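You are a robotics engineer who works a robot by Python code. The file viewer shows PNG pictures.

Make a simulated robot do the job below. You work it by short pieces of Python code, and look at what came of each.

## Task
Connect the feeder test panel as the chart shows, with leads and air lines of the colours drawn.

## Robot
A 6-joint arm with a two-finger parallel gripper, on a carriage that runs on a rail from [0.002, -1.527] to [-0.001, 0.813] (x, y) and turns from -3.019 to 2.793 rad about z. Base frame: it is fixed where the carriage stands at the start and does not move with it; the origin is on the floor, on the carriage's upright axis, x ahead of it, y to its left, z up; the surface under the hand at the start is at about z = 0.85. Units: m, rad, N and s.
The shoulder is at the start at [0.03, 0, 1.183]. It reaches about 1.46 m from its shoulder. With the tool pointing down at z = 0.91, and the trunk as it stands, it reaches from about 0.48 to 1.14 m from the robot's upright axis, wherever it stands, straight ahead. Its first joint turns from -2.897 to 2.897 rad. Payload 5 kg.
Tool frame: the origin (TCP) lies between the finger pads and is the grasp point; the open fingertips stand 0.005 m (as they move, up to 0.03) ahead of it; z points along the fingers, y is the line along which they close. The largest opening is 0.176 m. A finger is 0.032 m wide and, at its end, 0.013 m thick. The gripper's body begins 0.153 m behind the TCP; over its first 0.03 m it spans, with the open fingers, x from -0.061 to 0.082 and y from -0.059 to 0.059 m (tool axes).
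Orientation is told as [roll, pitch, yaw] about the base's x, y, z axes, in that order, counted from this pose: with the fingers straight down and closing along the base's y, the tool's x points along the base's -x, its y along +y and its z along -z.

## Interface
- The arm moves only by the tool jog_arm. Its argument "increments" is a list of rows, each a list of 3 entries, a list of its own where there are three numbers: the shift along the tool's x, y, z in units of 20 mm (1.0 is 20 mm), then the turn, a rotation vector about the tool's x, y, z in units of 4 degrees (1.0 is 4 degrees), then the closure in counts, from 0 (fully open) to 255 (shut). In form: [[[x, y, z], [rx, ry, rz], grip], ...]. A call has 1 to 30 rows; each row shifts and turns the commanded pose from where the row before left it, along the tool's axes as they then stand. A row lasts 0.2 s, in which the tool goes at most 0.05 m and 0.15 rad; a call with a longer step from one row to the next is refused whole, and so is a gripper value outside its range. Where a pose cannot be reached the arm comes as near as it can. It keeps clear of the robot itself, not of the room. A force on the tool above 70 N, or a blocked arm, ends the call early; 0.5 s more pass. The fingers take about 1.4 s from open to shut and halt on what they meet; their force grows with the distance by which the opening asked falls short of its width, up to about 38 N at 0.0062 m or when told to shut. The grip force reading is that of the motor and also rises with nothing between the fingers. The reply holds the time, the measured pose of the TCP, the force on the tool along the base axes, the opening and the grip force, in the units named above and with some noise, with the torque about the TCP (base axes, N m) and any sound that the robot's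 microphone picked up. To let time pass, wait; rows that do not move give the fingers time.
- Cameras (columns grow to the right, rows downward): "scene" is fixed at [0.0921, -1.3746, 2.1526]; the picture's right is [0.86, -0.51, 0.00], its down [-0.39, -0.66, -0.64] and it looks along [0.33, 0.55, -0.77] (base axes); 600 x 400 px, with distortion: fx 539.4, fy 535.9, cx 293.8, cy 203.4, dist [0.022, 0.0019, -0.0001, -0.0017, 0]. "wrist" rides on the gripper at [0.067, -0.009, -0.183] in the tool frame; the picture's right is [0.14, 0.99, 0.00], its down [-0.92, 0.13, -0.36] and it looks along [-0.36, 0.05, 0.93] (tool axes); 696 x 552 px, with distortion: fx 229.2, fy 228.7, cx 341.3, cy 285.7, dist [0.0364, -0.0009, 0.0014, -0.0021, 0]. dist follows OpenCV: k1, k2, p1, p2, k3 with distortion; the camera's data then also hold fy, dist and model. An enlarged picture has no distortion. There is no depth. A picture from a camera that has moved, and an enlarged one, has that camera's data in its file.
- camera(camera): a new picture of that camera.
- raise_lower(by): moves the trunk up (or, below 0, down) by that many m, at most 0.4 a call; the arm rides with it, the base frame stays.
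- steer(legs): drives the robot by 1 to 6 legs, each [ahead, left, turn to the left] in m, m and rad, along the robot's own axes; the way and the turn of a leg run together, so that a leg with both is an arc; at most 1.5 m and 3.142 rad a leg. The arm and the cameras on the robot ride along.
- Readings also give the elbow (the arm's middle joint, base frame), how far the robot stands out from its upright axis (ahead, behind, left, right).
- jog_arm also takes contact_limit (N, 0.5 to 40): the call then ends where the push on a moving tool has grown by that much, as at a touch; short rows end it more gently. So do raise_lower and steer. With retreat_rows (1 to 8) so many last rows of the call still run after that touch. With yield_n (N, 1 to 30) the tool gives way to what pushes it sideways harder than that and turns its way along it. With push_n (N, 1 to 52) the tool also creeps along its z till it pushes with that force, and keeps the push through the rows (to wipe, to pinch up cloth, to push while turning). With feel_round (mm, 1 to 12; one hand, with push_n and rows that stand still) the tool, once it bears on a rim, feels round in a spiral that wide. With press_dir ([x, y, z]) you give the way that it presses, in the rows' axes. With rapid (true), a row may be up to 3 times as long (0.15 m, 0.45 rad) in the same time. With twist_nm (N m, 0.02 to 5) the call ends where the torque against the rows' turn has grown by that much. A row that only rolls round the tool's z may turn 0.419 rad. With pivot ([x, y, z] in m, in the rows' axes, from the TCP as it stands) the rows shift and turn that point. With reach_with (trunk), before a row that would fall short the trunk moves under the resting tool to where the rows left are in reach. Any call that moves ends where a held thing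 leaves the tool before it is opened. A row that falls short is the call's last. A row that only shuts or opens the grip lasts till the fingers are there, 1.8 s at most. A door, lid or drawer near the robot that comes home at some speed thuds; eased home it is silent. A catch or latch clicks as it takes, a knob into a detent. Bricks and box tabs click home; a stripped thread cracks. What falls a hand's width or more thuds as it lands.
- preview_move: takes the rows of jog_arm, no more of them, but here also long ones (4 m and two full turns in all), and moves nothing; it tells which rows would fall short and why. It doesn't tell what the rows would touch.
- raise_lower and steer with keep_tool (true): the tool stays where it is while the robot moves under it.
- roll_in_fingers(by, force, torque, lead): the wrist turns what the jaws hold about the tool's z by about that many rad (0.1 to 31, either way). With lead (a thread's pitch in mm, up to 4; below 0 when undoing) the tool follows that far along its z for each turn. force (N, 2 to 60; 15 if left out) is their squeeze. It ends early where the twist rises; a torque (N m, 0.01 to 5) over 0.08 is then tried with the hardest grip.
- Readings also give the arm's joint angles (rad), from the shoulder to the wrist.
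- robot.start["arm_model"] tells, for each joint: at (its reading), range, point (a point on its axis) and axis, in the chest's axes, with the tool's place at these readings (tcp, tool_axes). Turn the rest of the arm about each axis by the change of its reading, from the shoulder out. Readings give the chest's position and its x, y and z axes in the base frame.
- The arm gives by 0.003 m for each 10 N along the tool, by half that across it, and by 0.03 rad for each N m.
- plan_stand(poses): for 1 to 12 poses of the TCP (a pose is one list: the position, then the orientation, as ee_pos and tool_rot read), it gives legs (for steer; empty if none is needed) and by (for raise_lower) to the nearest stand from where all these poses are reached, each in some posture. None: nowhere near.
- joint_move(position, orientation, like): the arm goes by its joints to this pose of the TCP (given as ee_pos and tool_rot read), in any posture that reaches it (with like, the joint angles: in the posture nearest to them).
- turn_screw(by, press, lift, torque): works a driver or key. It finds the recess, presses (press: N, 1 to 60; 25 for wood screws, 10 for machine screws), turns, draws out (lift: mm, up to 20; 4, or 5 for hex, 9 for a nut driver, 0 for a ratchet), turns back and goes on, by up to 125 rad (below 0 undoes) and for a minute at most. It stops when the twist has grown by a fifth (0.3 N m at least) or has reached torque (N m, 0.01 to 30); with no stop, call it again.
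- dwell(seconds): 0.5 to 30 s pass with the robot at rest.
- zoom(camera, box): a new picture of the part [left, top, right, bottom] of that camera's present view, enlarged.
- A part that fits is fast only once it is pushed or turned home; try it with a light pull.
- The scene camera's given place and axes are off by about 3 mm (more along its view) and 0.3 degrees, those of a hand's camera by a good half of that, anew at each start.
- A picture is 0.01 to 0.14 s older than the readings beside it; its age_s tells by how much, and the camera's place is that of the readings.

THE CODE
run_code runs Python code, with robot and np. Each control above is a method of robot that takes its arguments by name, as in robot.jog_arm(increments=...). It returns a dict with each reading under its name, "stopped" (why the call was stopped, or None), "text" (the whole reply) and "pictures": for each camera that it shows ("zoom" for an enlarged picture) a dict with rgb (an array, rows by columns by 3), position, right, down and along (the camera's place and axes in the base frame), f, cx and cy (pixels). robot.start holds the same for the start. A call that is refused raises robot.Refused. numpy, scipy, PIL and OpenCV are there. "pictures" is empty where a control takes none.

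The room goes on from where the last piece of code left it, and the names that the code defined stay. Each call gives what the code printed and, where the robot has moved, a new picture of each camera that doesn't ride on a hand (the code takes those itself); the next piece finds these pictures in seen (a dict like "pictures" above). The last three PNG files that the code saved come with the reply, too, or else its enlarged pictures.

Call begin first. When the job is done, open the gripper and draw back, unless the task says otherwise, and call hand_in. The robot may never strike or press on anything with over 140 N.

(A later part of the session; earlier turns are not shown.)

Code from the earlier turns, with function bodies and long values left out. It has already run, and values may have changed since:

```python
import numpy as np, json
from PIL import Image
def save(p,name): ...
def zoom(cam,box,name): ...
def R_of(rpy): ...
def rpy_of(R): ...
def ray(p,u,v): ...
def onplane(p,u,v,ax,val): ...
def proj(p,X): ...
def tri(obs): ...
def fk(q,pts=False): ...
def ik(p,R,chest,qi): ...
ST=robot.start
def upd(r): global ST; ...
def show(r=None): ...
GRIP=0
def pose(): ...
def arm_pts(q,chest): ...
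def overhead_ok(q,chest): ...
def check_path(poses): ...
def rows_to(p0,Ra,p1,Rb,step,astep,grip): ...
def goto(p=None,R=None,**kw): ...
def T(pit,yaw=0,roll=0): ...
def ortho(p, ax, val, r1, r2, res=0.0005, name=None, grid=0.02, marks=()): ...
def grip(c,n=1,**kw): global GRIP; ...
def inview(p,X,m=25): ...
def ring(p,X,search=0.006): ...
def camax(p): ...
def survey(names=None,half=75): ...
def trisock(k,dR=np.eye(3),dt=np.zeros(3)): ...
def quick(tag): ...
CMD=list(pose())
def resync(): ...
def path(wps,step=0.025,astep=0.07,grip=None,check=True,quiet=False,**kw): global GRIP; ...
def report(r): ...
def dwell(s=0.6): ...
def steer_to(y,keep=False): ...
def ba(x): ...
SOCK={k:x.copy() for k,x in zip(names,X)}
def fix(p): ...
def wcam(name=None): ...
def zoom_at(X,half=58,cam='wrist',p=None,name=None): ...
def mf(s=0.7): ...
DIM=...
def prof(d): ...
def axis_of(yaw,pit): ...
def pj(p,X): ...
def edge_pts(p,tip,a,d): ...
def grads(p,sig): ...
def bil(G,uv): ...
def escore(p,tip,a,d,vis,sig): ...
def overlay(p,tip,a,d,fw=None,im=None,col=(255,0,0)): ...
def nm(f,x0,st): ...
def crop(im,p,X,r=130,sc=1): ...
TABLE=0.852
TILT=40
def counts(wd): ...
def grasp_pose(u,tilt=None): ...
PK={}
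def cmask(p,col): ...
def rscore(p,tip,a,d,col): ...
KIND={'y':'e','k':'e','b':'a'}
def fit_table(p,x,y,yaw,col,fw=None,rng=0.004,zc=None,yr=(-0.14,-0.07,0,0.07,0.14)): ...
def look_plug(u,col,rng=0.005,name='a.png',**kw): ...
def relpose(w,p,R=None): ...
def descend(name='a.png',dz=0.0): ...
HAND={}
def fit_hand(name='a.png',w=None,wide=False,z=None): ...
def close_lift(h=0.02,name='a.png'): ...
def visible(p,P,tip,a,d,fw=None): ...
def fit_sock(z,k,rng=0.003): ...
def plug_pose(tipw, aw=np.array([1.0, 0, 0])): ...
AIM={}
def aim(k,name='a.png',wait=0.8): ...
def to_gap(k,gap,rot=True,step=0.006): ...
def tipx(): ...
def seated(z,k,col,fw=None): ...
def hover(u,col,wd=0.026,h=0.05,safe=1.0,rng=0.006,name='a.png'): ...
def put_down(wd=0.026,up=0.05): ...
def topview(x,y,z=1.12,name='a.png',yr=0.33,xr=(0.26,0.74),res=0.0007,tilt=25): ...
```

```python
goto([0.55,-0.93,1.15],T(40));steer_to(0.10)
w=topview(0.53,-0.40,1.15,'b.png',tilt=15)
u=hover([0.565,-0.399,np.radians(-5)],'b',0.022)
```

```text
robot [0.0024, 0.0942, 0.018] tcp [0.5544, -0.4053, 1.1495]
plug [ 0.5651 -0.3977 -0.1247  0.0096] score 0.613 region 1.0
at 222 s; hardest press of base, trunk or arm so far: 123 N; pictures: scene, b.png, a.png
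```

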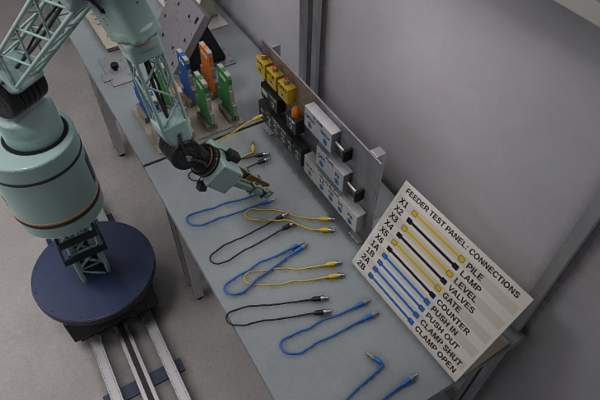

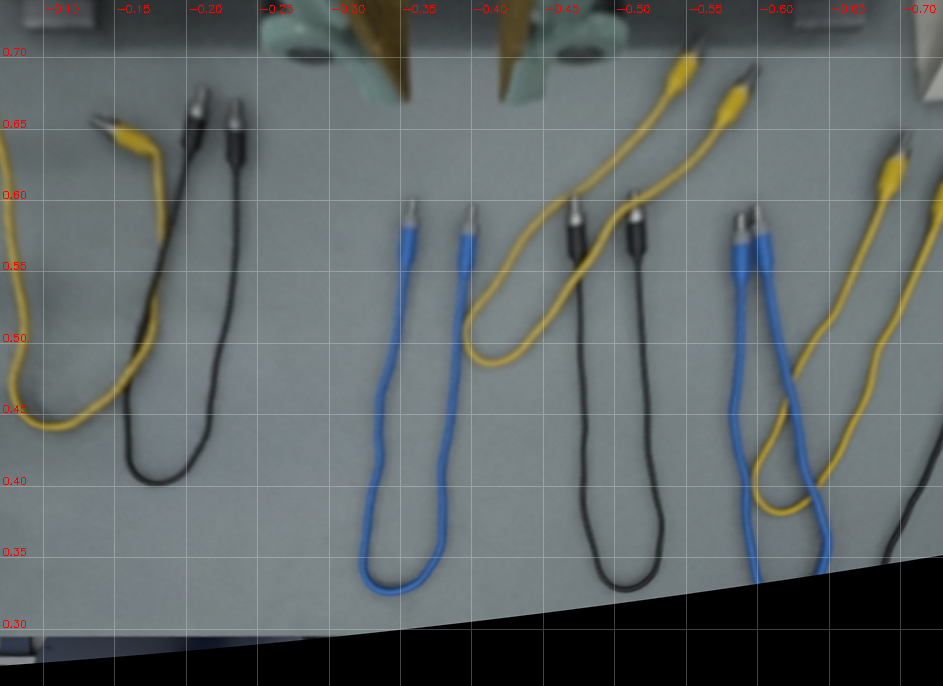

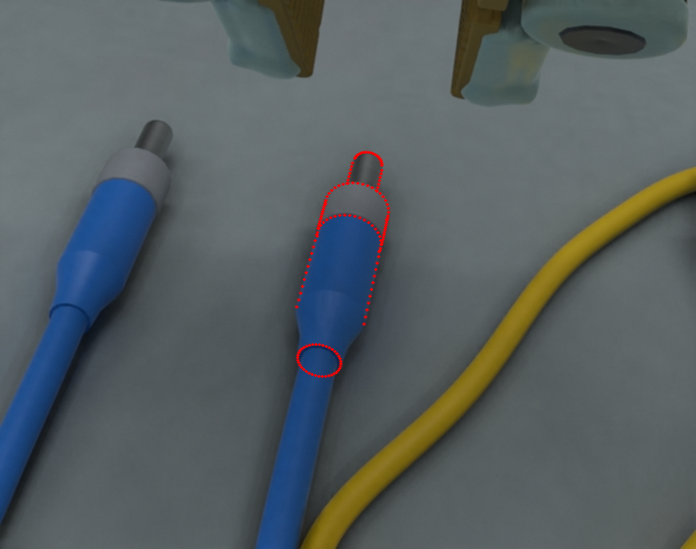

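```python
u=hover([0.567,-0.356,np.radians(-5)],'b',0.024,safe=0.93,name=None)
assert PK['sc']>0.55
descend(None);close_lift(name='a.png')
path([([0.53,-0.355,1.0],T(40)),([0.52,-0.36,1.15],T(42)),([0.57,-0.36,1.28],T(45)),([0.58,-0.36,1.39],T(45))],step=0.015);dwell(1.5);show();print(ST['elbow'])
```

```text
plug [ 0.5695 -0.3567 -0.1228  0.0046] score 0.628 region 1.0
plug [ 0.5689 -0.3555 -0.1202  0.0039] score 0.641 region 1.0
offset in tool heading [ 0.0001 -0.0004  0.0128]
down [0.5572, -0.3547, 0.8825] F [-0.41  0.17  0.61] touch True
plug [ 0.5701 -0.3558 -0.1176  0.0092] score 0.675 region 1.0
closed w 0.0119 gf 37.9 F [-0.24  0.02 -0.05]
lifted w 0.0119 F [0.07 0.08 0.03]
hand: change [-0.0003  0.0001 -0.0001 -0.0016  0.0054] tip [-0.018   0.0003  0.0487] world tip [ 0.6009 -0.36    0.8766] yaw,pitch deg [-6.8  0.5] score 0.697
t 242.8 p [0.58, -0.3586, 1.3904] rot [-0.009, -0.788, 0.01] F [0.0, 0.7, -0.6] w 0.0119 gf 37.6 q [0.984, 0.117, 0.0, 1.967, -2.192, -0.798, 1.566] stop None
[0.0969, -0.0036, 1.818]
at 243 s; hardest press of base, trunk or arm so far: 123 N; pictures: scene, a.png
```

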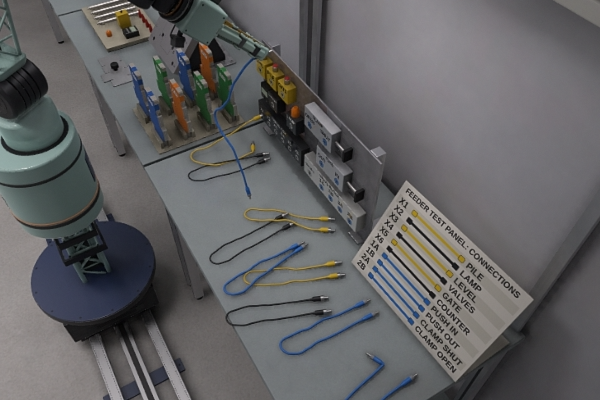

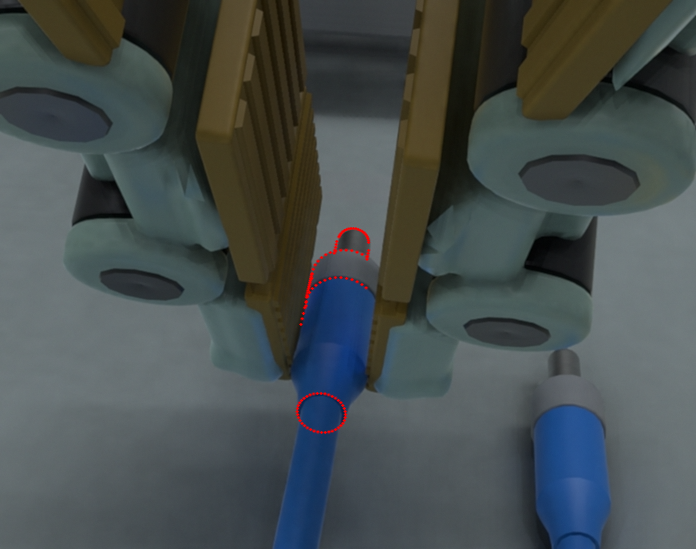

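```python
steer_to(-0.44);dwell(1.5)
path([([0.66,-0.93,1.39],T(45)),([0.66,-0.93,1.315],T(45))],step=0.012);dwell(0.8)
zoom('scene',[250,200,550,400],'b.png')
path([([0.57,-0.935,1.23],T(45)),([0.50,-0.935,1.14],T(45)),([0.50,-0.93,1.05],T(42)),([0.54,-0.93,0.96],T(40)),([0.575,-0.93,0.91],T(40))],step=0.012);dwell(0.6)
wcam('a.png');
```

```text
robot [-0.002, -0.4291, 0.006] tcp [0.5771, -0.8891, 1.3902]
at 263 s; hardest press of base, trunk or arm so far: 123 N; pictures: scene, b.png, a.png
```

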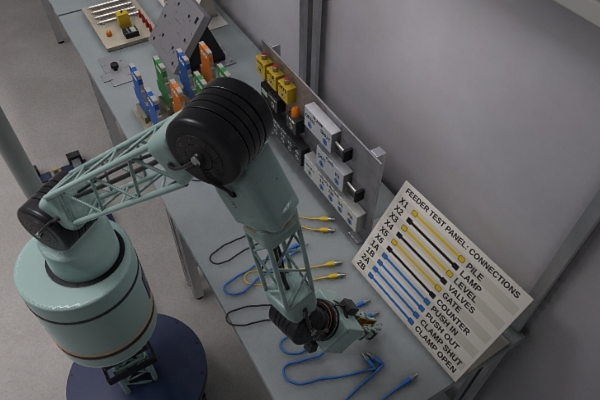

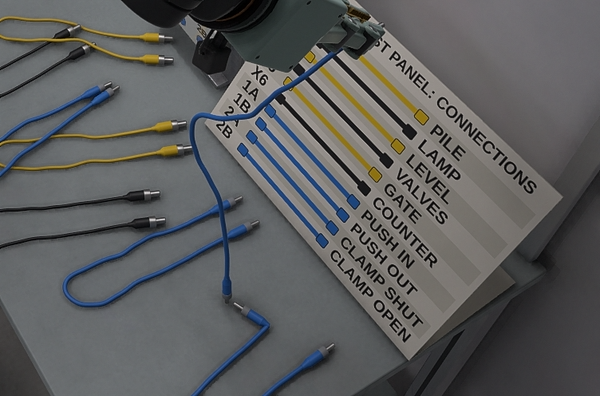

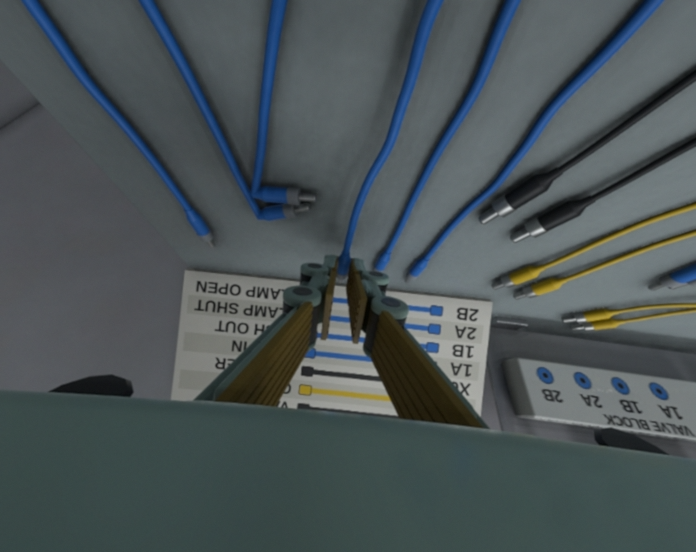

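```python
goto([0.575,-0.925,0.905],step=0.008);put_down(0.024)
w=topview(0.53,-0.85,1.15,'a.png',tilt=18)
goto([0.55,-0.88,1.15],T(40));steer_to(0.25)
w=topview(0.55,-0.25,1.08,None,tilt=20)
z=zoom_at([0.57,-0.18,0.857],half=130,p=w);ortho(z,2,0.857,(-0.30,-0.05),(0.42,0.70),0.0004,'b.png',0.02);
```

```text
down [0.5758, -0.9252, 0.8829] [-0.22 -0.25 -0.15]
robot [-0.0009, 0.2533, 0.015] tcp [0.5517, -0.1929, 1.1492]
at 281 s; hardest press of base, trunk or arm so far: 123 N; pictures: scene, a.png, b.png
```

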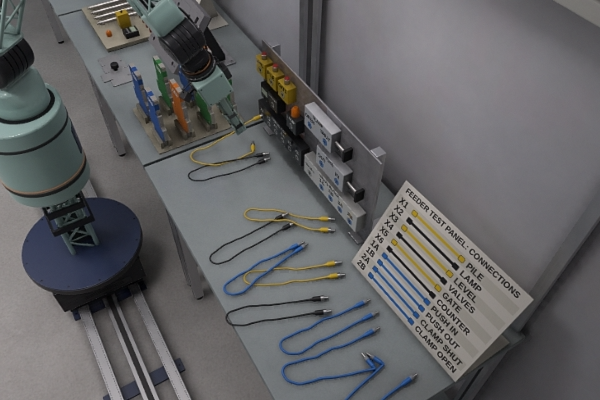

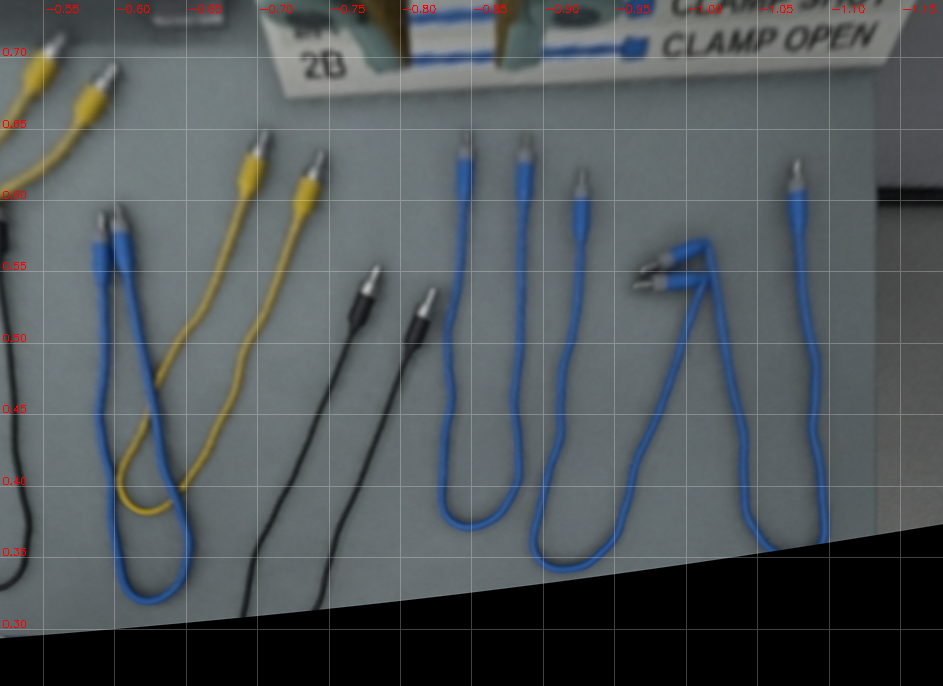

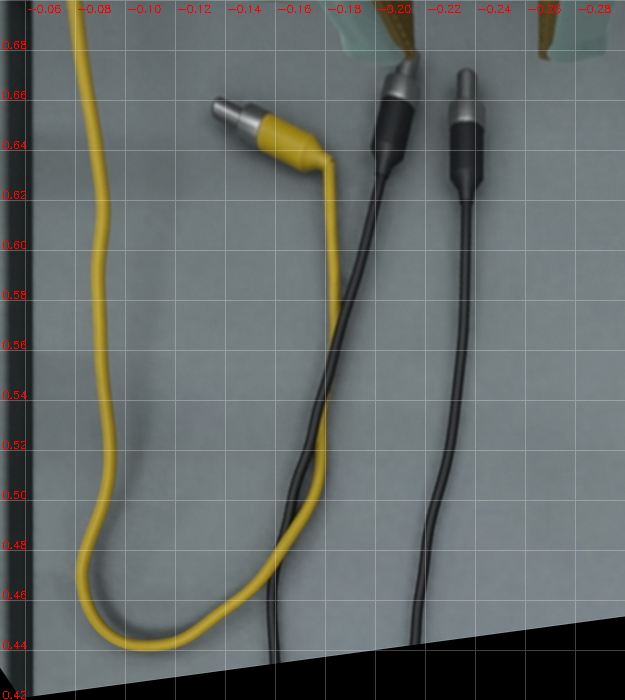

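```python
TABLE=0.851;ZT=0.0265
def lowfront(tilt):
    t=np.radians(tilt);return 0.016*np.sin(t)+ZT*np.cos(t),0.016*np.cos(t)+ZT*np.sin(t)
def grasp_pose(u,tilt=None):
    tilt=tilt or TILT;low,front=lowfront(tilt)
    h=axis_of(u[2],0);p=np.array([u[0],u[1],0])-h*(0.0157+front-0.032);p[2]=TABLE+0.0002+low
    return p,T(tilt,np.degrees(u[2]))
def descend(name='a.png',side=0.0):
    col=PK['col'];u=PK['u']
    def gp(u): p,R=grasp_pose(u);return p+R[:,1]*side,R
    p,R=gp(u);goto(*relpose(PK['w'],p+[0,0,0.015],R),step=0.012)
    u=look_plug(u,col,0.002,name,yr=(-0.04,0,0.04));p,R=gp(u);w=PK['w']
    q,Rq=relpose(w,p,R)
    if np.linalg.norm((p-w['pt'])[:2])>0.0012: goto([q[0],q[1],CMD[0][2]],Rq)
    r=goto(q-[0,0,0.0015],Rq,step=0.002,contact_limit=3,quiet=True)
    f=mf(0.6);print('down',ST['ee_pos'],'F',f,'touch',bool(r['stopped']))
    for i in range(3):
        if f[2]>0.8 or ST['ee_pos'][2]<p[2]-0.002: break
        goto(CMD[0]-[0,0,0.0006],check=False);f=mf(0.5);print('  deeper',ST['ee_pos'],f)
    if f[2]>3.0: goto(CMD[0]+[0,0,0.0005],check=False);f=mf(0.5);print('  eased',f,ST['ee_pos'])
    PK['ontable']=f[2]>0.6 and ST['ee_pos'][2]<p[2]+0.0018
    return look_plug(u,col,0.002,name,yr=(-0.04,0,0.04))
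def close_lift(h=0.02,name='a.png'):
    w=PK['w'];tip=PK['tip'];d=DIM[KIND[PK['col']]]
    if PK.get('ontable'):   # depth from the finger's contact with the table
        tilt=np.degrees(np.arccos(-w['Rt'][2,2]));dz=(w['pt'][2]-lowfront(tilt)[0])-TABLE
        c=tip-PK['a']*0.032;v=c-w['position'];tip=tip+v*(dz/v[2]);print('table by touch',round(dz*1000,1))
    t=w['Rt'].T@(tip-w['pt']);a=w['Rt'].T@PK['a'];t[1]=0;a[1]=0;a/=np.linalg.norm(a)
    HAND.update(col=PK['col'],tip=t,a=a)
    r=grip(255);report(r);f=mf(0.5);print('closed w',ST['gripper_width'],'gf',ST['gripper_force'],'F',f)
    goto(CMD[0]+[0,0,h],step=0.005);f=mf(0.6);print('lifted w',ST['gripper_width'],'F',f)
    fit_hand(name)
u=hover([0.641,-0.236,0.0],'k',0.022,name='b.png');assert PK['sc']>0.45
descend('a.png',side=-0.001)
```

```text
plug [ 0.638  -0.2358 -0.0043  0.0052] score 0.607 region 0.64
plug [ 0.6352 -0.2353 -0.0086  0.0028] score 0.635 region 0.93
down [0.6238, -0.2365, 0.8823] F [-0.23 -0.35  0.27] touch True
  deeper [0.6238, -0.2364, 0.8823] [-0.46 -0.08 -0.1 ]
  deeper [0.6237, -0.2364, 0.8822] [ 0.15 -0.46  2.81]
plug [ 0.6394 -0.2349 -0.002   0.0133] score 0.653 region 0.96
at 292 s; hardest press of base, trunk or arm so far: 123 N; pictures: scene, b.png, a.png
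```

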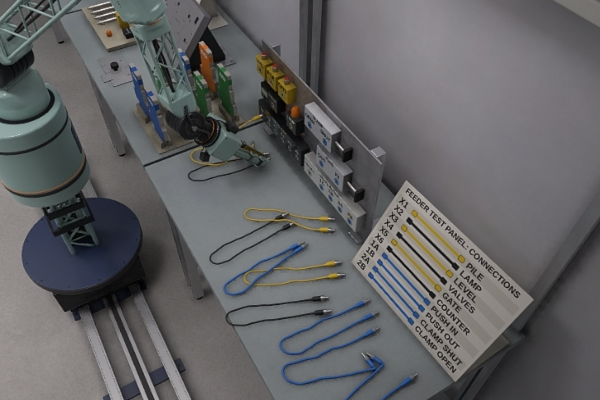

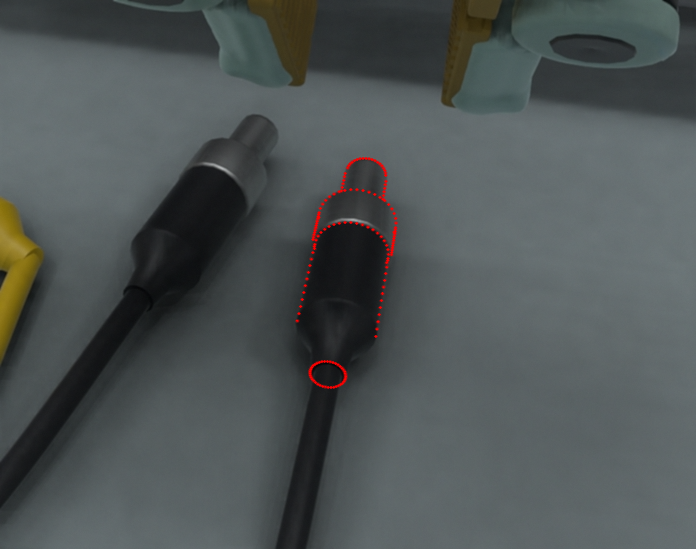

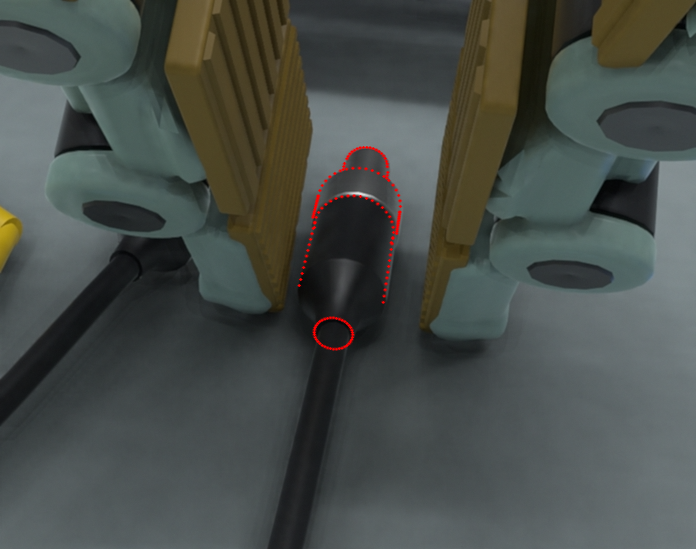

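```python
def touch_tip():
    w=PK['w'];tip=PK['tip'];tilt=np.degrees(np.arccos(-w['Rt'][2,2]));low,front=lowfront(tilt)
    if PK.get('ontable'):
        dz=(w['pt'][2]-low)-TABLE;c=tip-PK['a']*0.032;v=c-w['position'];tip=tip+v*(dz/v[2])
    h=axis_of(PK['u'][2],0);return (tip-w['pt'])@h-front-0.0157,h
def settle_down(maxn=4):
    f=mf(0.5)
    for i in range(maxn):
        if f[2]>0.8: break
        goto(CMD[0]-[0,0,0.0006],check=False);f=mf(0.5)
    return f
def fine_len(name=None):
    e,h=touch_tip();print('lengthwise error mm',round(e*1000,1))
    if abs(e)>0.0013:
        z0=CMD[0][2];path([(CMD[0]+[0,0,0.003],None),(CMD[0]+[0,0,0.003]+h*e,None),(CMD[0]+h*e+[0,0,0.0005],None)],step=0.003,check=False)
        f=settle_down();PK['ontable']=f[2]>0.6
        look_plug(PK['u'],PK['col'],0.002,name,yr=(-0.04,0,0.04));print('now',round(touch_tip()[0]*1000,1),f)
fine_len();close_lift(name=None)
def present(k,via=(),name='a.png',step=0.012):
    p,R=plug_pose(SOCK[k]-[0.022,0,0])
    path([(v,R) for v in via]+[(p-[0.02,0,0],R),(p,R)],step=step,astep=0.05)
    aim(k,None);to_gap(k,0.005);e=aim(k,name)
    for i in range(3):
        if np.linalg.norm(e[1:])<0.0005: break
        goto(CMD[0]+[0,e[1],e[2]],check=False);e=aim(k,name)
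    return e
present('VALVES',via=[[0.615,-0.27,0.93],[0.615,-0.40,0.955]])
```

```text
lengthwise error mm -1.0
table by touch 2.4
closed w 0.0139 gf 37.5 F [ 0.83 -0.08  3.51]
lifted w 0.0139 F [-0.26  0.16 -0.53]
hand: change [ 0.0006 -0.0003  0.      0.0084 -0.024 ] tip [-0.0194 -0.0012  0.0458] world tip [ 0.6683 -0.2373  0.8785] yaw,pitch deg [-1.8  0.4] score 0.615
hand: change [ 0.0001  0.0003 -0.     -0.0015  0.0203] tip [-0.0195 -0.0002  0.0458] world tip [ 0.6883 -0.4207  0.9368] yaw,pitch deg [0.9 0.4] score 0.623
aim VALVES: seen-known [0.  0.3 0.7] score 0.61 socket-tip mm [21.9 -0.7 -0.4]
hand: change [-0.     -0.0001 -0.0001  0.0021 -0.0023] tip [-0.0194 -0.0003  0.0457] world tip [ 0.7052 -0.42    0.9359] yaw,pitch deg [ 0.4 -0.1] score 0.73
aim VALVES: seen-known [ 0.   0.8 -0.3] score 0.58 socket-tip mm [ 5.  -0.9 -0.4]
hand: change [-0.      0.     -0.0001  0.0014  0.0011] tip [-0.0194 -0.0003  0.0457] world tip [ 0.7034 -0.4213  0.9351] yaw,pitch deg [ 0.4 -0.3] score 0.719
aim VALVES: seen-known [ 0.   0.4 -0.7] score 0.6 socket-tip mm [ 6.8  0.  -0.1]
at 304 s; hardest press of base, trunk or arm so far: 123 N; pictures: scene, a.png
```

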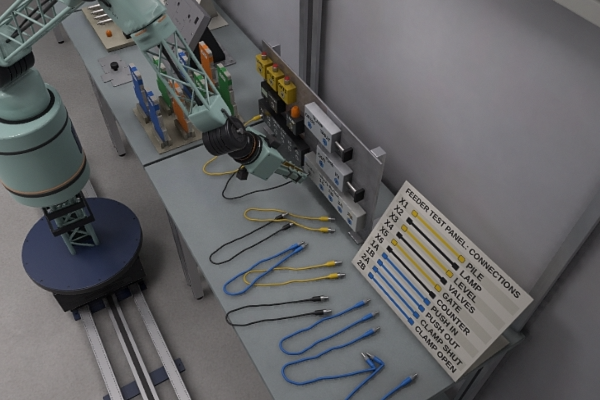

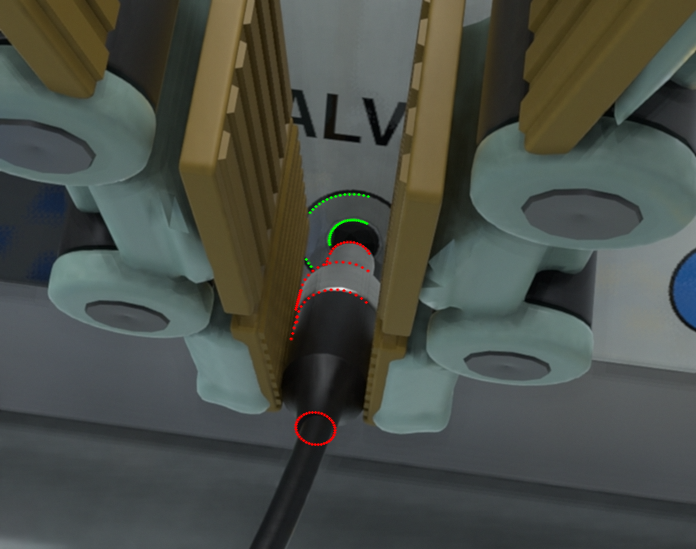

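```python
def depth():
    w=wcam();t=w['pt']+w['Rt']@HAND['tip'];return (t-AIM['Y'])*1000
def push(k,zb=0.0006,fmax=18,verbose=True,fearly=12):
    goto(CMD[0]+[max(0,AIM['e'][0]-0.004),0,zb],check=False);snap=False;log=[]
    for i in range(26):
        r=upd(robot.jog_arm(increments=[[(CMD[1].T@[0.0015,0,0]/0.02).tolist(),[0,0,0],GRIP]]));CMD[0]=CMD[0]+[0.0015,0,0]
        txt=r['text'];r2=upd(robot.dwell(seconds=0.5));txt+=r2['text'];f=np.array(r2['mean force']);d=depth()
        h=[l for l in txt.split('\n') if l.startswith('heard')];snap|=any('snap' in l or 'click' in l for l in h)
        log.append(f'{d.round(1)} F{f.round(1)} {h if h else ""}')
        if r['stopped']: print('STOPPED',r['stopped']);resync();break
        if snap and f[0]<-16: break
        if f[0]<-fmax or (f[0]<-fearly and d[0]<2.5) or np.linalg.norm(f[1:])>12: break
    print('\n'.join(log if verbose or not snap else log[-4:]));PK['snap']=snap;return snap
def pull_test(fp=4.0):
    log=[];d0=None;ok=False
    f=mf(0.5)
    for i in range(12):
        st=0.003 if f[0]<-9 else 0.0015
        upd(robot.jog_arm(increments=[[(CMD[1].T@[-st,0,0]/0.02).tolist(),[0,0,0],GRIP]]));CMD[0]=CMD[0]-[st,0,0];report(ST)
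        f=mf(0.5);d=depth();log.append(f'{d.round(1)} F{f.round(1)}')
        if f[0]>fp: ok=True;break
        if d[0]<7: break
    print('pull:',' | '.join(log[-3:]),'HOLDS' if ok else 'LOOSE');return ok
def let_go(wd=0.023,away=(-0.012,0,0.035)):
    goto(CMD[0]+[0.0025,0,0],check=False);r=grip(counts(wd));report(r);f=mf(0.5)
    goto(CMD[0]+away,step=0.008);f2=mf(0.6);print('released',f,f2)
def check_seat(k,col,name='a.png'):
    w=wcam();z=zoom_at(SOCK[k]-[0.02,0,0],p=w);v,sc,im=seated(z,k,col,ST['gripper_width']);print('seat',k,v,round(sc,2))
    PK['seat']=z['rgb'][::-1,::-1]
    if name: Image.fromarray(PK['seat']).save(name)
if push('VALVES') and pull_test(): let_go();check_seat('VALVES','k')
```

```text
[-2.4 -0.9  1.6] F[-2.5  0.7  0.8] 
[-1.9 -0.7  2.8] F[-6.6  1.1  2.4] 
[-0.8 -1.4  2.1] F[-8.6  2.3  2.9] 
[ 2.9 -0.2  2.1] F[-3.3  1.6  1.3] 
[ 4.4 -0.6  3. ] F[-3.2  0.9  1.8] 
[ 5.  -0.3  1.4] F[-5.3  1.5  2. ] 
[ 5.9 -0.7  1.9] F[-6.3  1.7  1.6] 
[ 5.5 -0.7  1.8] F[-7.9  2.4  1.7] 
[ 6.5 -1.7  2. ] F[-9.9  2.2  2.1] 
[ 9.6 -1.3  0.2] F[-9.1  0.7  1.8] 
[11.2 -0.8  0.8] F[-8.4  1.8  0.6] ['heard: snap']
[11.4 -1.4  2. ] F[-10.8   2.8   0.7] 
[11.4 -0.5  1.1] F[-14.3   2.9   2.2] 
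[12.  -0.6  1.2] F[-17.1   3.9   1.4] 
pull: [12.2  0.3  1.2] F[2.6 0.8 1.9] | [11.  -0.9  1.2] F[3.1 2.3 0.3] | [10.3 -0.3  1.6] F[5.  1.1 0.6] HOLDS
released [0.18 0.23 0.1 ] [ 0.5  -0.05 -0.09]
seat VALVES [0.0134 0.0003 0.0091 0.0459] 0.68
at 328 s; hardest press of base, trunk or arm so far: 123 N; pictures: scene, a.png
```

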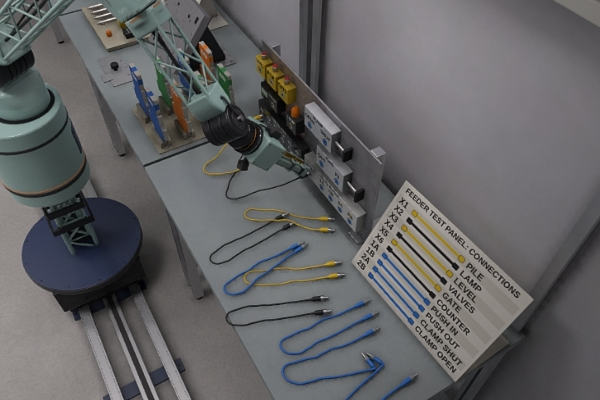

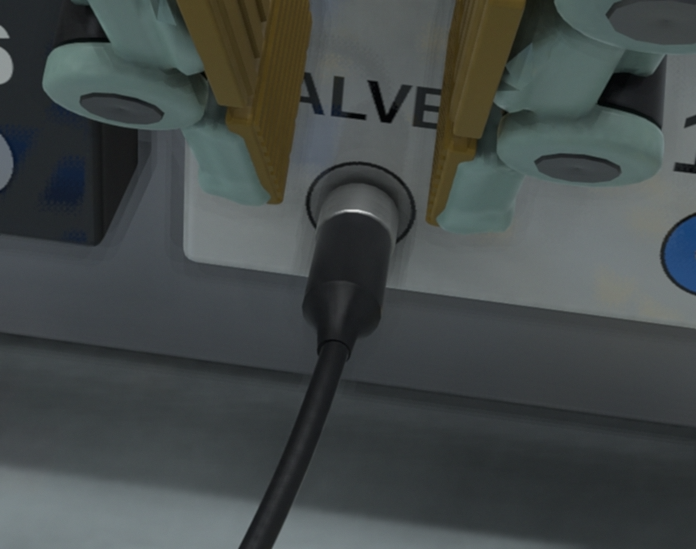

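```python
TABLE=0.8498;ZT=0.0283
w=topview(0.57,-0.30,1.10,'a.png',tilt=20,yr=0.27,xr=(0.36,0.74),res=0.00055)
```

```text
at 331 s; hardest press of base, trunk or arm so far: 123 N; pictures: scene, a.png
```

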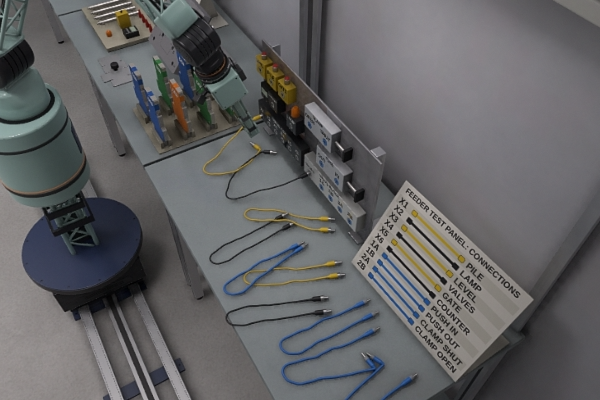

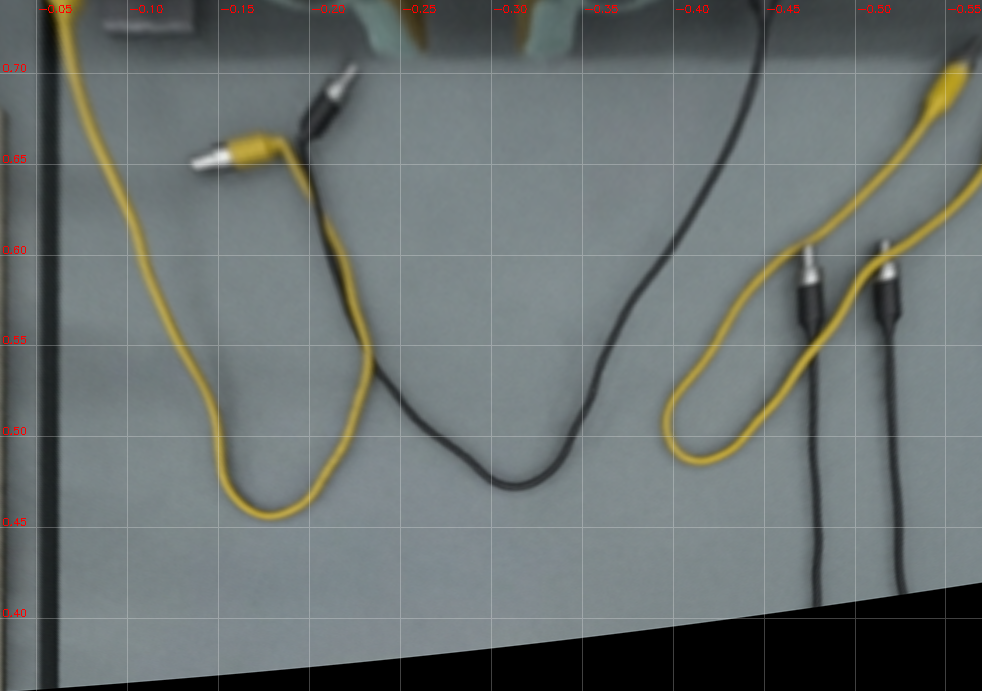

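```python
u=hover([0.677,-0.207,np.radians(-35)],'k',0.022,safe=1.02,h=0.06,name='b.png');assert PK['sc']>0.45
descend('a.png');fine_len('a.png')
```

```text
Traceback (most recent call last):
  File "code53", line 2, in <module>
    u=hover([0.677,-0.207,np.radians(-35)],'k',0.022,safe=1.02,h=0.06,name='b.png');assert PK['sc']>0.45
  File "code37", line 4, in hover
    path([([c[0],c[1],max(c[2],zs)],None),([p[0],p[1],zs],R),(p+[0,0,h],R)],grip=counts(wd))
    ~~~~^^^^^^^^^^^^^^^^^^^^^^^^^^^^^^^^^^^^^^^^^^^^^^^^^^^^^^^^^^^^^^^^^^^^^^^^^^^^^^^^^^^^
  File "code19", line 12, in path
    if check: check_path(poses[::2]+poses[-1:])
              ~~~~~~~~~~^^^^^^^^^^^^^^^^^^^^^^^
  File "code8", line 18, in check_path
    if np.abs(qq-q).max()>0.6: raise RuntimeError(f'joint jump {p} {q} {qq}')
                               ^^^^^^^^^^^^^^^^^^^^^^^^^^^^^^^^^^^^^^^^^^^^^^
RuntimeError: joint jump [ 0.6394 -0.2265  1.0418] [ 0.7879  0.4878  0.      2.1388 -1.6274 -0.207   1.2202] [ 0.728   0.5042  0.      2.2022 -0.7502 -0.2095  0.4929]
at 331 s; hardest press of base, trunk or arm so far: 123 N; pictures: none, as the robot has not moved
```

```python
def hover(u,col,wd=0.026,h=0.05,safe=1.0,rng=0.006,name='a.png'):
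    p,R=grasp_pose(u);c=CMD[0];zs=max(safe,p[2]+h);yaw=np.degrees(u[2])
    cy=np.degrees(np.arctan2(-CMD[1][0,1],CMD[1][1,1]))
    wps=[([c[0],c[1],max(c[2],zs)],T(48,cy))]
    n=int(abs(yaw-cy)//60)+1;c1=np.array(wps[0][0]);c2=np.array([p[0],p[1],zs])
    wps+=[(c1+(c2-c1)*(i+1)/n,T(48 if i<n-1 else 44,cy+(yaw-cy)*(i+1)/n)) for i in range(n)]+[(p+[0,0,h],R)]
    path(wps,grip=counts(wd));print('q',ST['joint angles'])
    return look_plug(u,col,rng,name)
u=hover([0.677,-0.207,np.radians(-35)],'k',0.022,safe=1.0,h=0.06,name='b.png');assert PK['sc']>0.45
descend('a.png');fine_len('a.png')
```

```text
q [0.634, 0.682, 0.0, 2.292, -0.005, -0.536, 0.002]
plug [ 0.6751 -0.2062 -0.623   0.0194] score 0.511 region 0.66
plug [ 0.6783 -0.2072 -0.629   0.0224] score 0.593 region 0.96
down [0.6652, -0.1998, 0.8818] F [0.03 0.16 0.06] touch True
  deeper [0.6652, -0.1998, 0.8819] [-0.38 -0.03  0.31]
  deeper [0.6655, -0.1994, 0.8817] [-0.71 -1.2   2.48]
plug [ 0.6763 -0.2056 -0.6229  0.0136] score 0.598 region 0.96
lengthwise error mm -2.8
plug [ 0.6776 -0.2079 -0.6255  0.021 ] score 0.625 region 0.96
now 0.6 [ 0.04 -0.02  1.41]
at 347 s; hardest press of base, trunk or arm so far: 123 N; pictures: scene, b.png, a.png
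```

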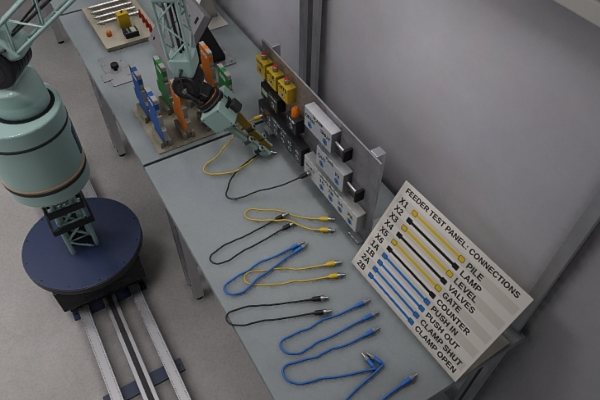

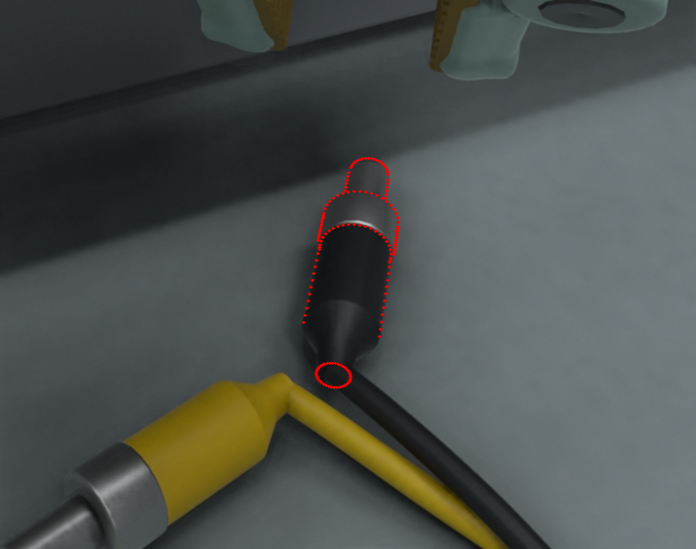

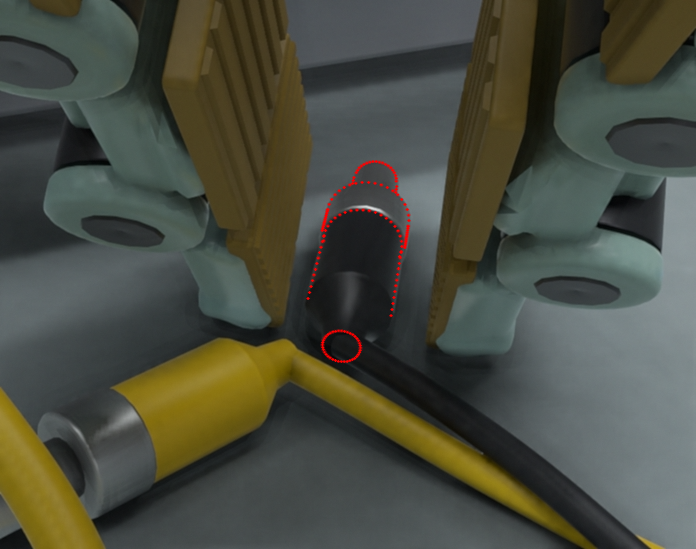

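```python
close_lift(name=None)
path([([0.645,-0.24,0.92],T(42,-20)),([0.625,-0.33,0.925],T(42,0))],step=0.012)
present('X4',via=[[0.615,-0.30,0.95]])
```

```text
table by touch 2.0
closed w 0.0139 gf 37.4 F [ 0.21 -0.16 -0.28]
lifted w 0.0139 F [-0.46 -0.11 -0.12]
hand: change [ 0.0005 -0.      0.0001  0.0184 -0.0084] tip [-0.0204 -0.0003  0.0488] world tip [ 0.7015 -0.2262  0.8794] yaw,pitch deg [-36.6   0.1] score 0.594
hand: change [ 0.0001 -0.     -0.      0.0018 -0.0023] tip [-0.0204 -0.0004  0.0489] world tip [ 0.6878 -0.2517  0.9396] yaw,pitch deg [-0.1  0.2] score 0.563
aim X4: seen-known [ 0.  -0.9  1.4] score 0.68 socket-tip mm [22.2 -0.9 -2.6]
hand: change [-0.     -0.     -0.     -0.0052  0.0014] tip [-0.0205 -0.0004  0.0487] world tip [ 0.7057 -0.2524  0.9359] yaw,pitch deg [-0.   0.2] score 0.587
aim X4: seen-known [ 0.  -0.3  0.9] score 0.64 socket-tip mm [4.3 0.4 0.6]
hand: change [ 0.      0.      0.      0.0013 -0.0009] tip [-0.0205 -0.0004  0.0487] world tip [ 0.7057 -0.2524  0.9359] yaw,pitch deg [-0.1  0.1] score 0.593
aim X4: seen-known [ 0.  -0.3  0.8] score 0.64 socket-tip mm [4.3 0.4 0.6]
hand: change [-0.      0.      0.      0.0001  0.0005] tip [-0.0205 -0.0004  0.0488] world tip [ 0.7059 -0.252   0.9376] yaw,pitch deg [-0.   0.1] score 0.613
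aim X4: seen-known [ 0.  -0.   1.8] score 0.65 socket-tip mm [ 4.1  0.3 -0.2]
at 361 s; hardest press of base, trunk or arm so far: 123 N; pictures: scene, a.png
```

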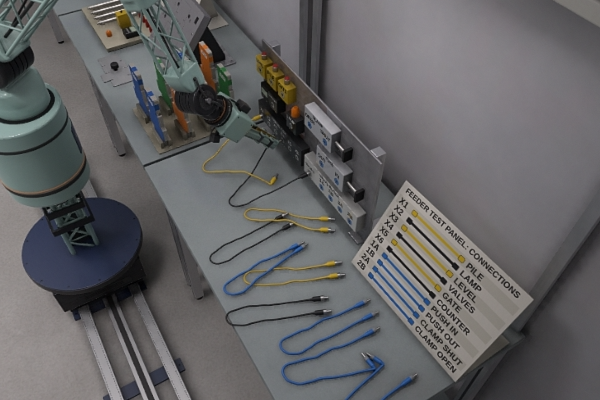

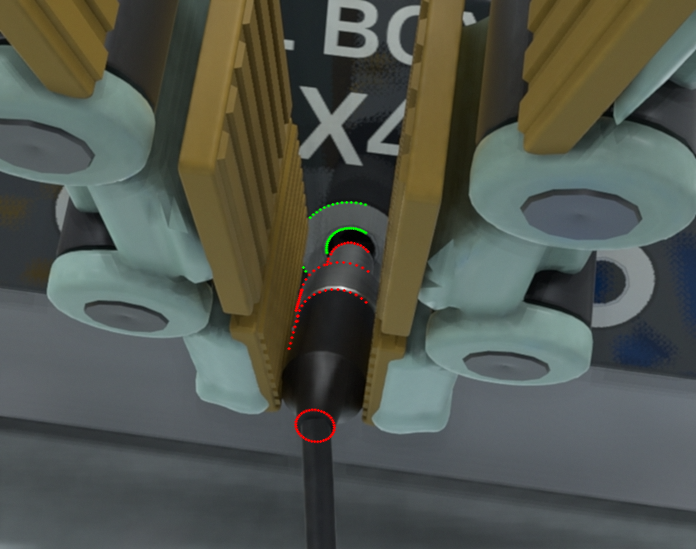

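```python
zoom('scene',[195,130,315,210],'a.png');wcam('b.png');
```

```text
at 361 s; hardest press of base, trunk or arm so far: 123 N; pictures: a.png, b.png
```

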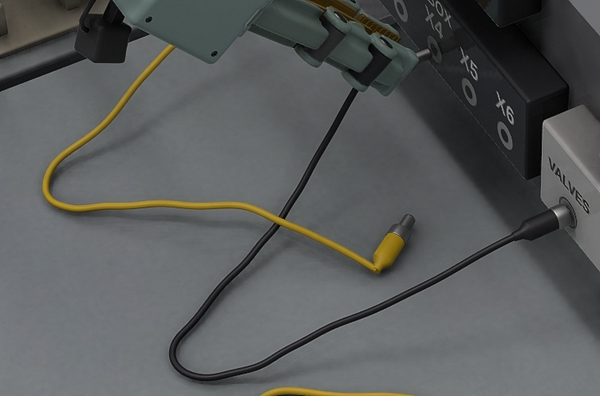

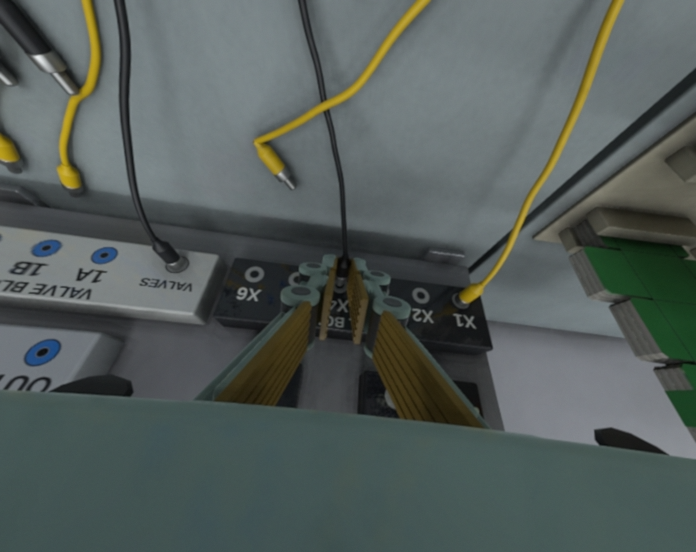

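```python
if push('X4',zb=0) and pull_test(): let_go();check_seat('X4','k')
w=topview(0.55,-0.33,1.12,'b.png',tilt=18,yr=0.30,xr=(0.30,0.74),res=0.0006)
```

```text
[-2.5 -0.8 -1. ] F[-0.3 -0.  -0.1] 
[-1.3 -0.1 -1.2] F[ 0.1 -0.4 -0.1] 
[-0.4 -0.5 -1.4] F[0. 0. 0.] 
[ 0.3  0.6 -0.1] F[-1.4 -1.1  0.5] 
[ 1.9  0.1 -1.3] F[-2.8 -1.2  0.1] 
[ 3.7  0.5 -1.7] F[-4.4 -1.6  0.1] 
[ 4.8  0.2 -1.1] F[-3.4 -1.1 -0.1] 
[ 5.9  0.  -1.1] F[-4.3 -1.7  0. ] 
[ 8.  -0.9 -0.9] F[-5.5 -1.5  2. ] 
[ 7.8  0.1 -0.3] F[-8.6 -1.6  0.5] 
[ 8.4  0.5 -0.8] F[-9.4 -2.1  1.7] 
[ 8.4  0.2 -0.8] F[-11.2  -2.1   0.3] 
[11.6 -0.2 -1.5] F[-8.4 -1.7  0.1] ['heard: snap']
[13.6  0.1 -1.3] F[-9.8 -2.3  0.6] 
[13.6  0.1 -1.3] F[-13.4  -2.   -0.1] 
[13.   0.1 -1.9] F[-16.9  -3.6  -0.2] 
pull: [12.6  0.6 -1.4] F[-3.9 -2.4  0.3] | [12.7 -0.3 -1.8] F[ 0.7 -1.2  0.1] | [12.3 -0.1 -1.6] F[ 4.1 -2.2 -0.2] HOLDS
released [-0.26  0.03 -0.08] [-0.26  0.13 -0.4 ]
seat X4 [ 0.0155 -0.      0.0028  0.0382] 0.56
at 388 s; hardest press of base, trunk or arm so far: 123 N; pictures: scene, a.png, b.png
```

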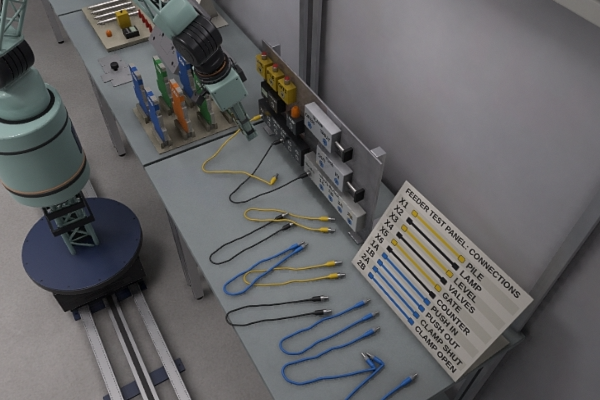

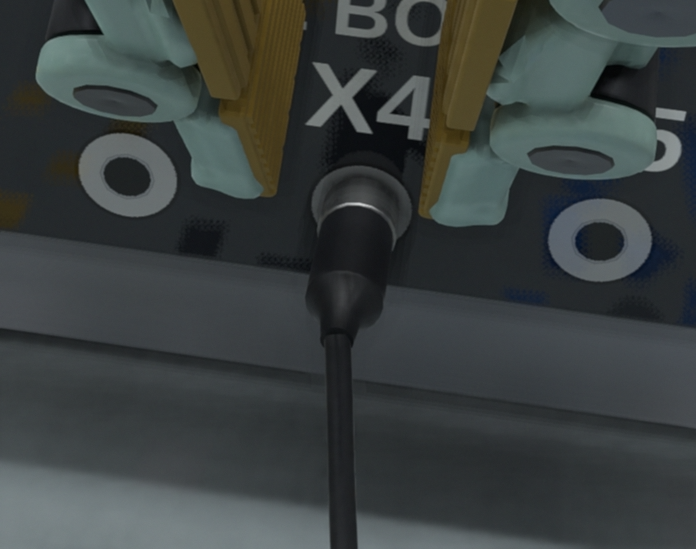

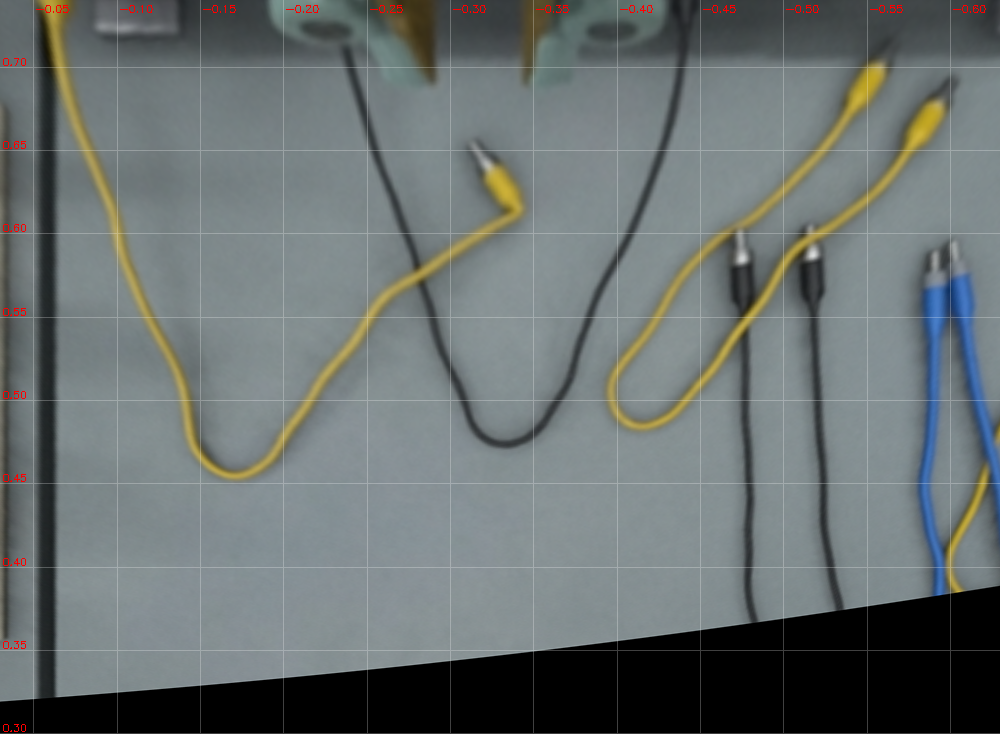

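```python
u=hover([0.627,-0.331,np.radians(35)],'y',0.022,safe=1.02,h=0.06,name='b.png');assert PK['sc']>0.45
descend('a.png')
```

```text
q [1.065, 0.874, 0.0, 1.674, -2.204, -0.932, 0.775]
plug [ 0.6305 -0.3302  0.6121  0.024 ] score 0.674 region 1.0
plug [ 0.6306 -0.3291  0.6114  0.0206] score 0.679 region 1.0
down [0.6187, -0.3356, 0.883] F [-0.33 -0.22  0.48] touch True
  deeper [0.6186, -0.3359, 0.8829] [0.48 0.07 1.58]
plug [ 0.631  -0.3295  0.6252  0.0188] score 0.689 region 1.0
at 400 s; hardest press of base, trunk or arm so far: 123 N; pictures: scene, b.png, a.png
```

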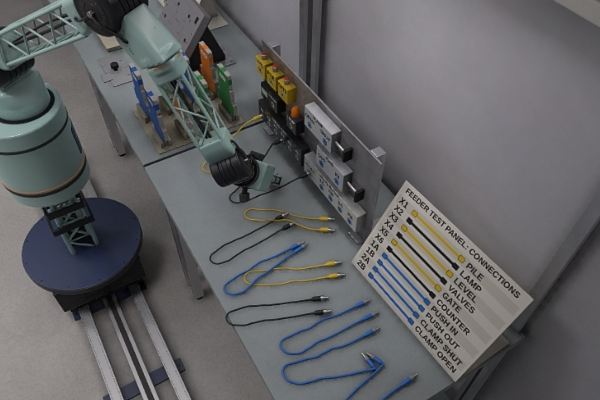

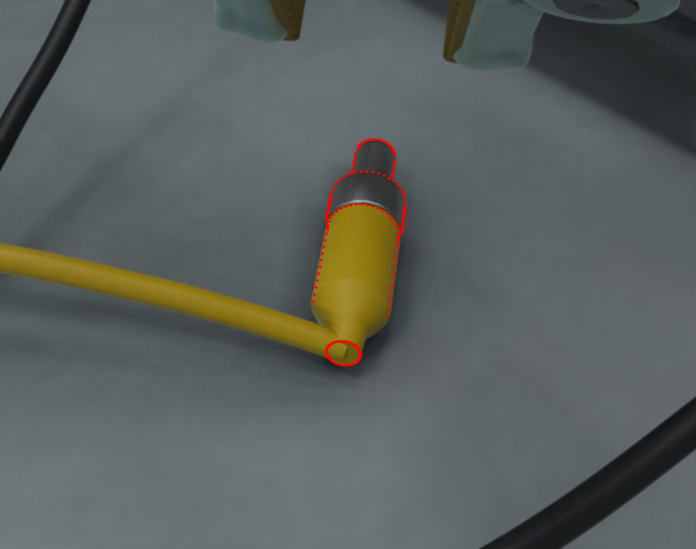

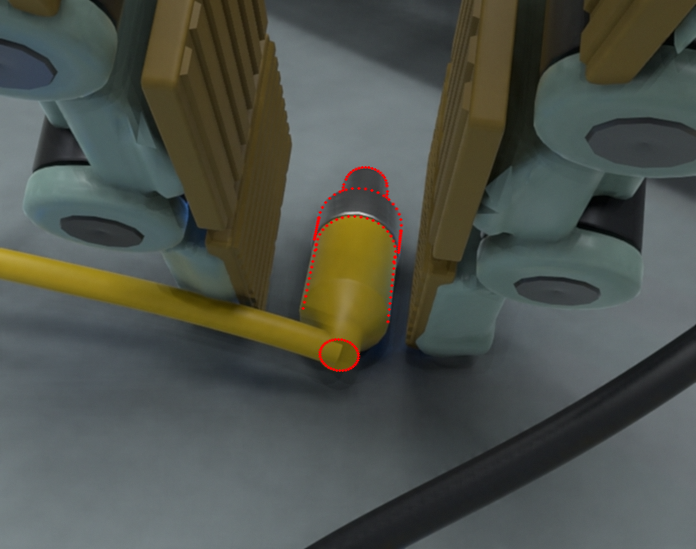

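```python
close_lift(0.035,name=None)
goto([0.56,-0.33,0.94],T(42,0),step=0.012)
steer_to(0.33,keep=True)
path([([0.46,-0.33,0.93],T(42,-35)),([0.38,-0.32,0.905],T(40,-75))],step=0.012,astep=0.06);print(mf());show()
wcam('b.png');zoom('scene',[150,120,330,240],'a.png');
```

```text
table by touch 1.5
closed w 0.0141 gf 37.5 F [-0.48 -0.12  2.37]
lifted w 0.0141 F [ 0.4   0.13 -0.18]
hand: change [ 0.0003 -0.     -0.0001  0.0072  0.0096] tip [-0.0192  0.0003  0.0476] world tip [ 0.655  -0.311   0.8926] yaw,pitch deg [35.4  0.4] score 0.621
robot [0.0029, 0.3331, 0.017] tcp [0.5598, -0.3299, 0.938]
[ 0.11 -0.05 -0.2 ]
t 414.7 p [0.38, -0.3189, 0.9059] rot [-0.005, -0.69, -1.308] F [-0.8, 0.3, -0.1] w 0.0141 gf 37.6 q [1.002, 0.731, 0.0, 2.358, 0.351, -0.642, -0.033] stop None
at 415 s; hardest press of base, trunk or arm so far: 123 N; pictures: scene, b.png, a.png
```

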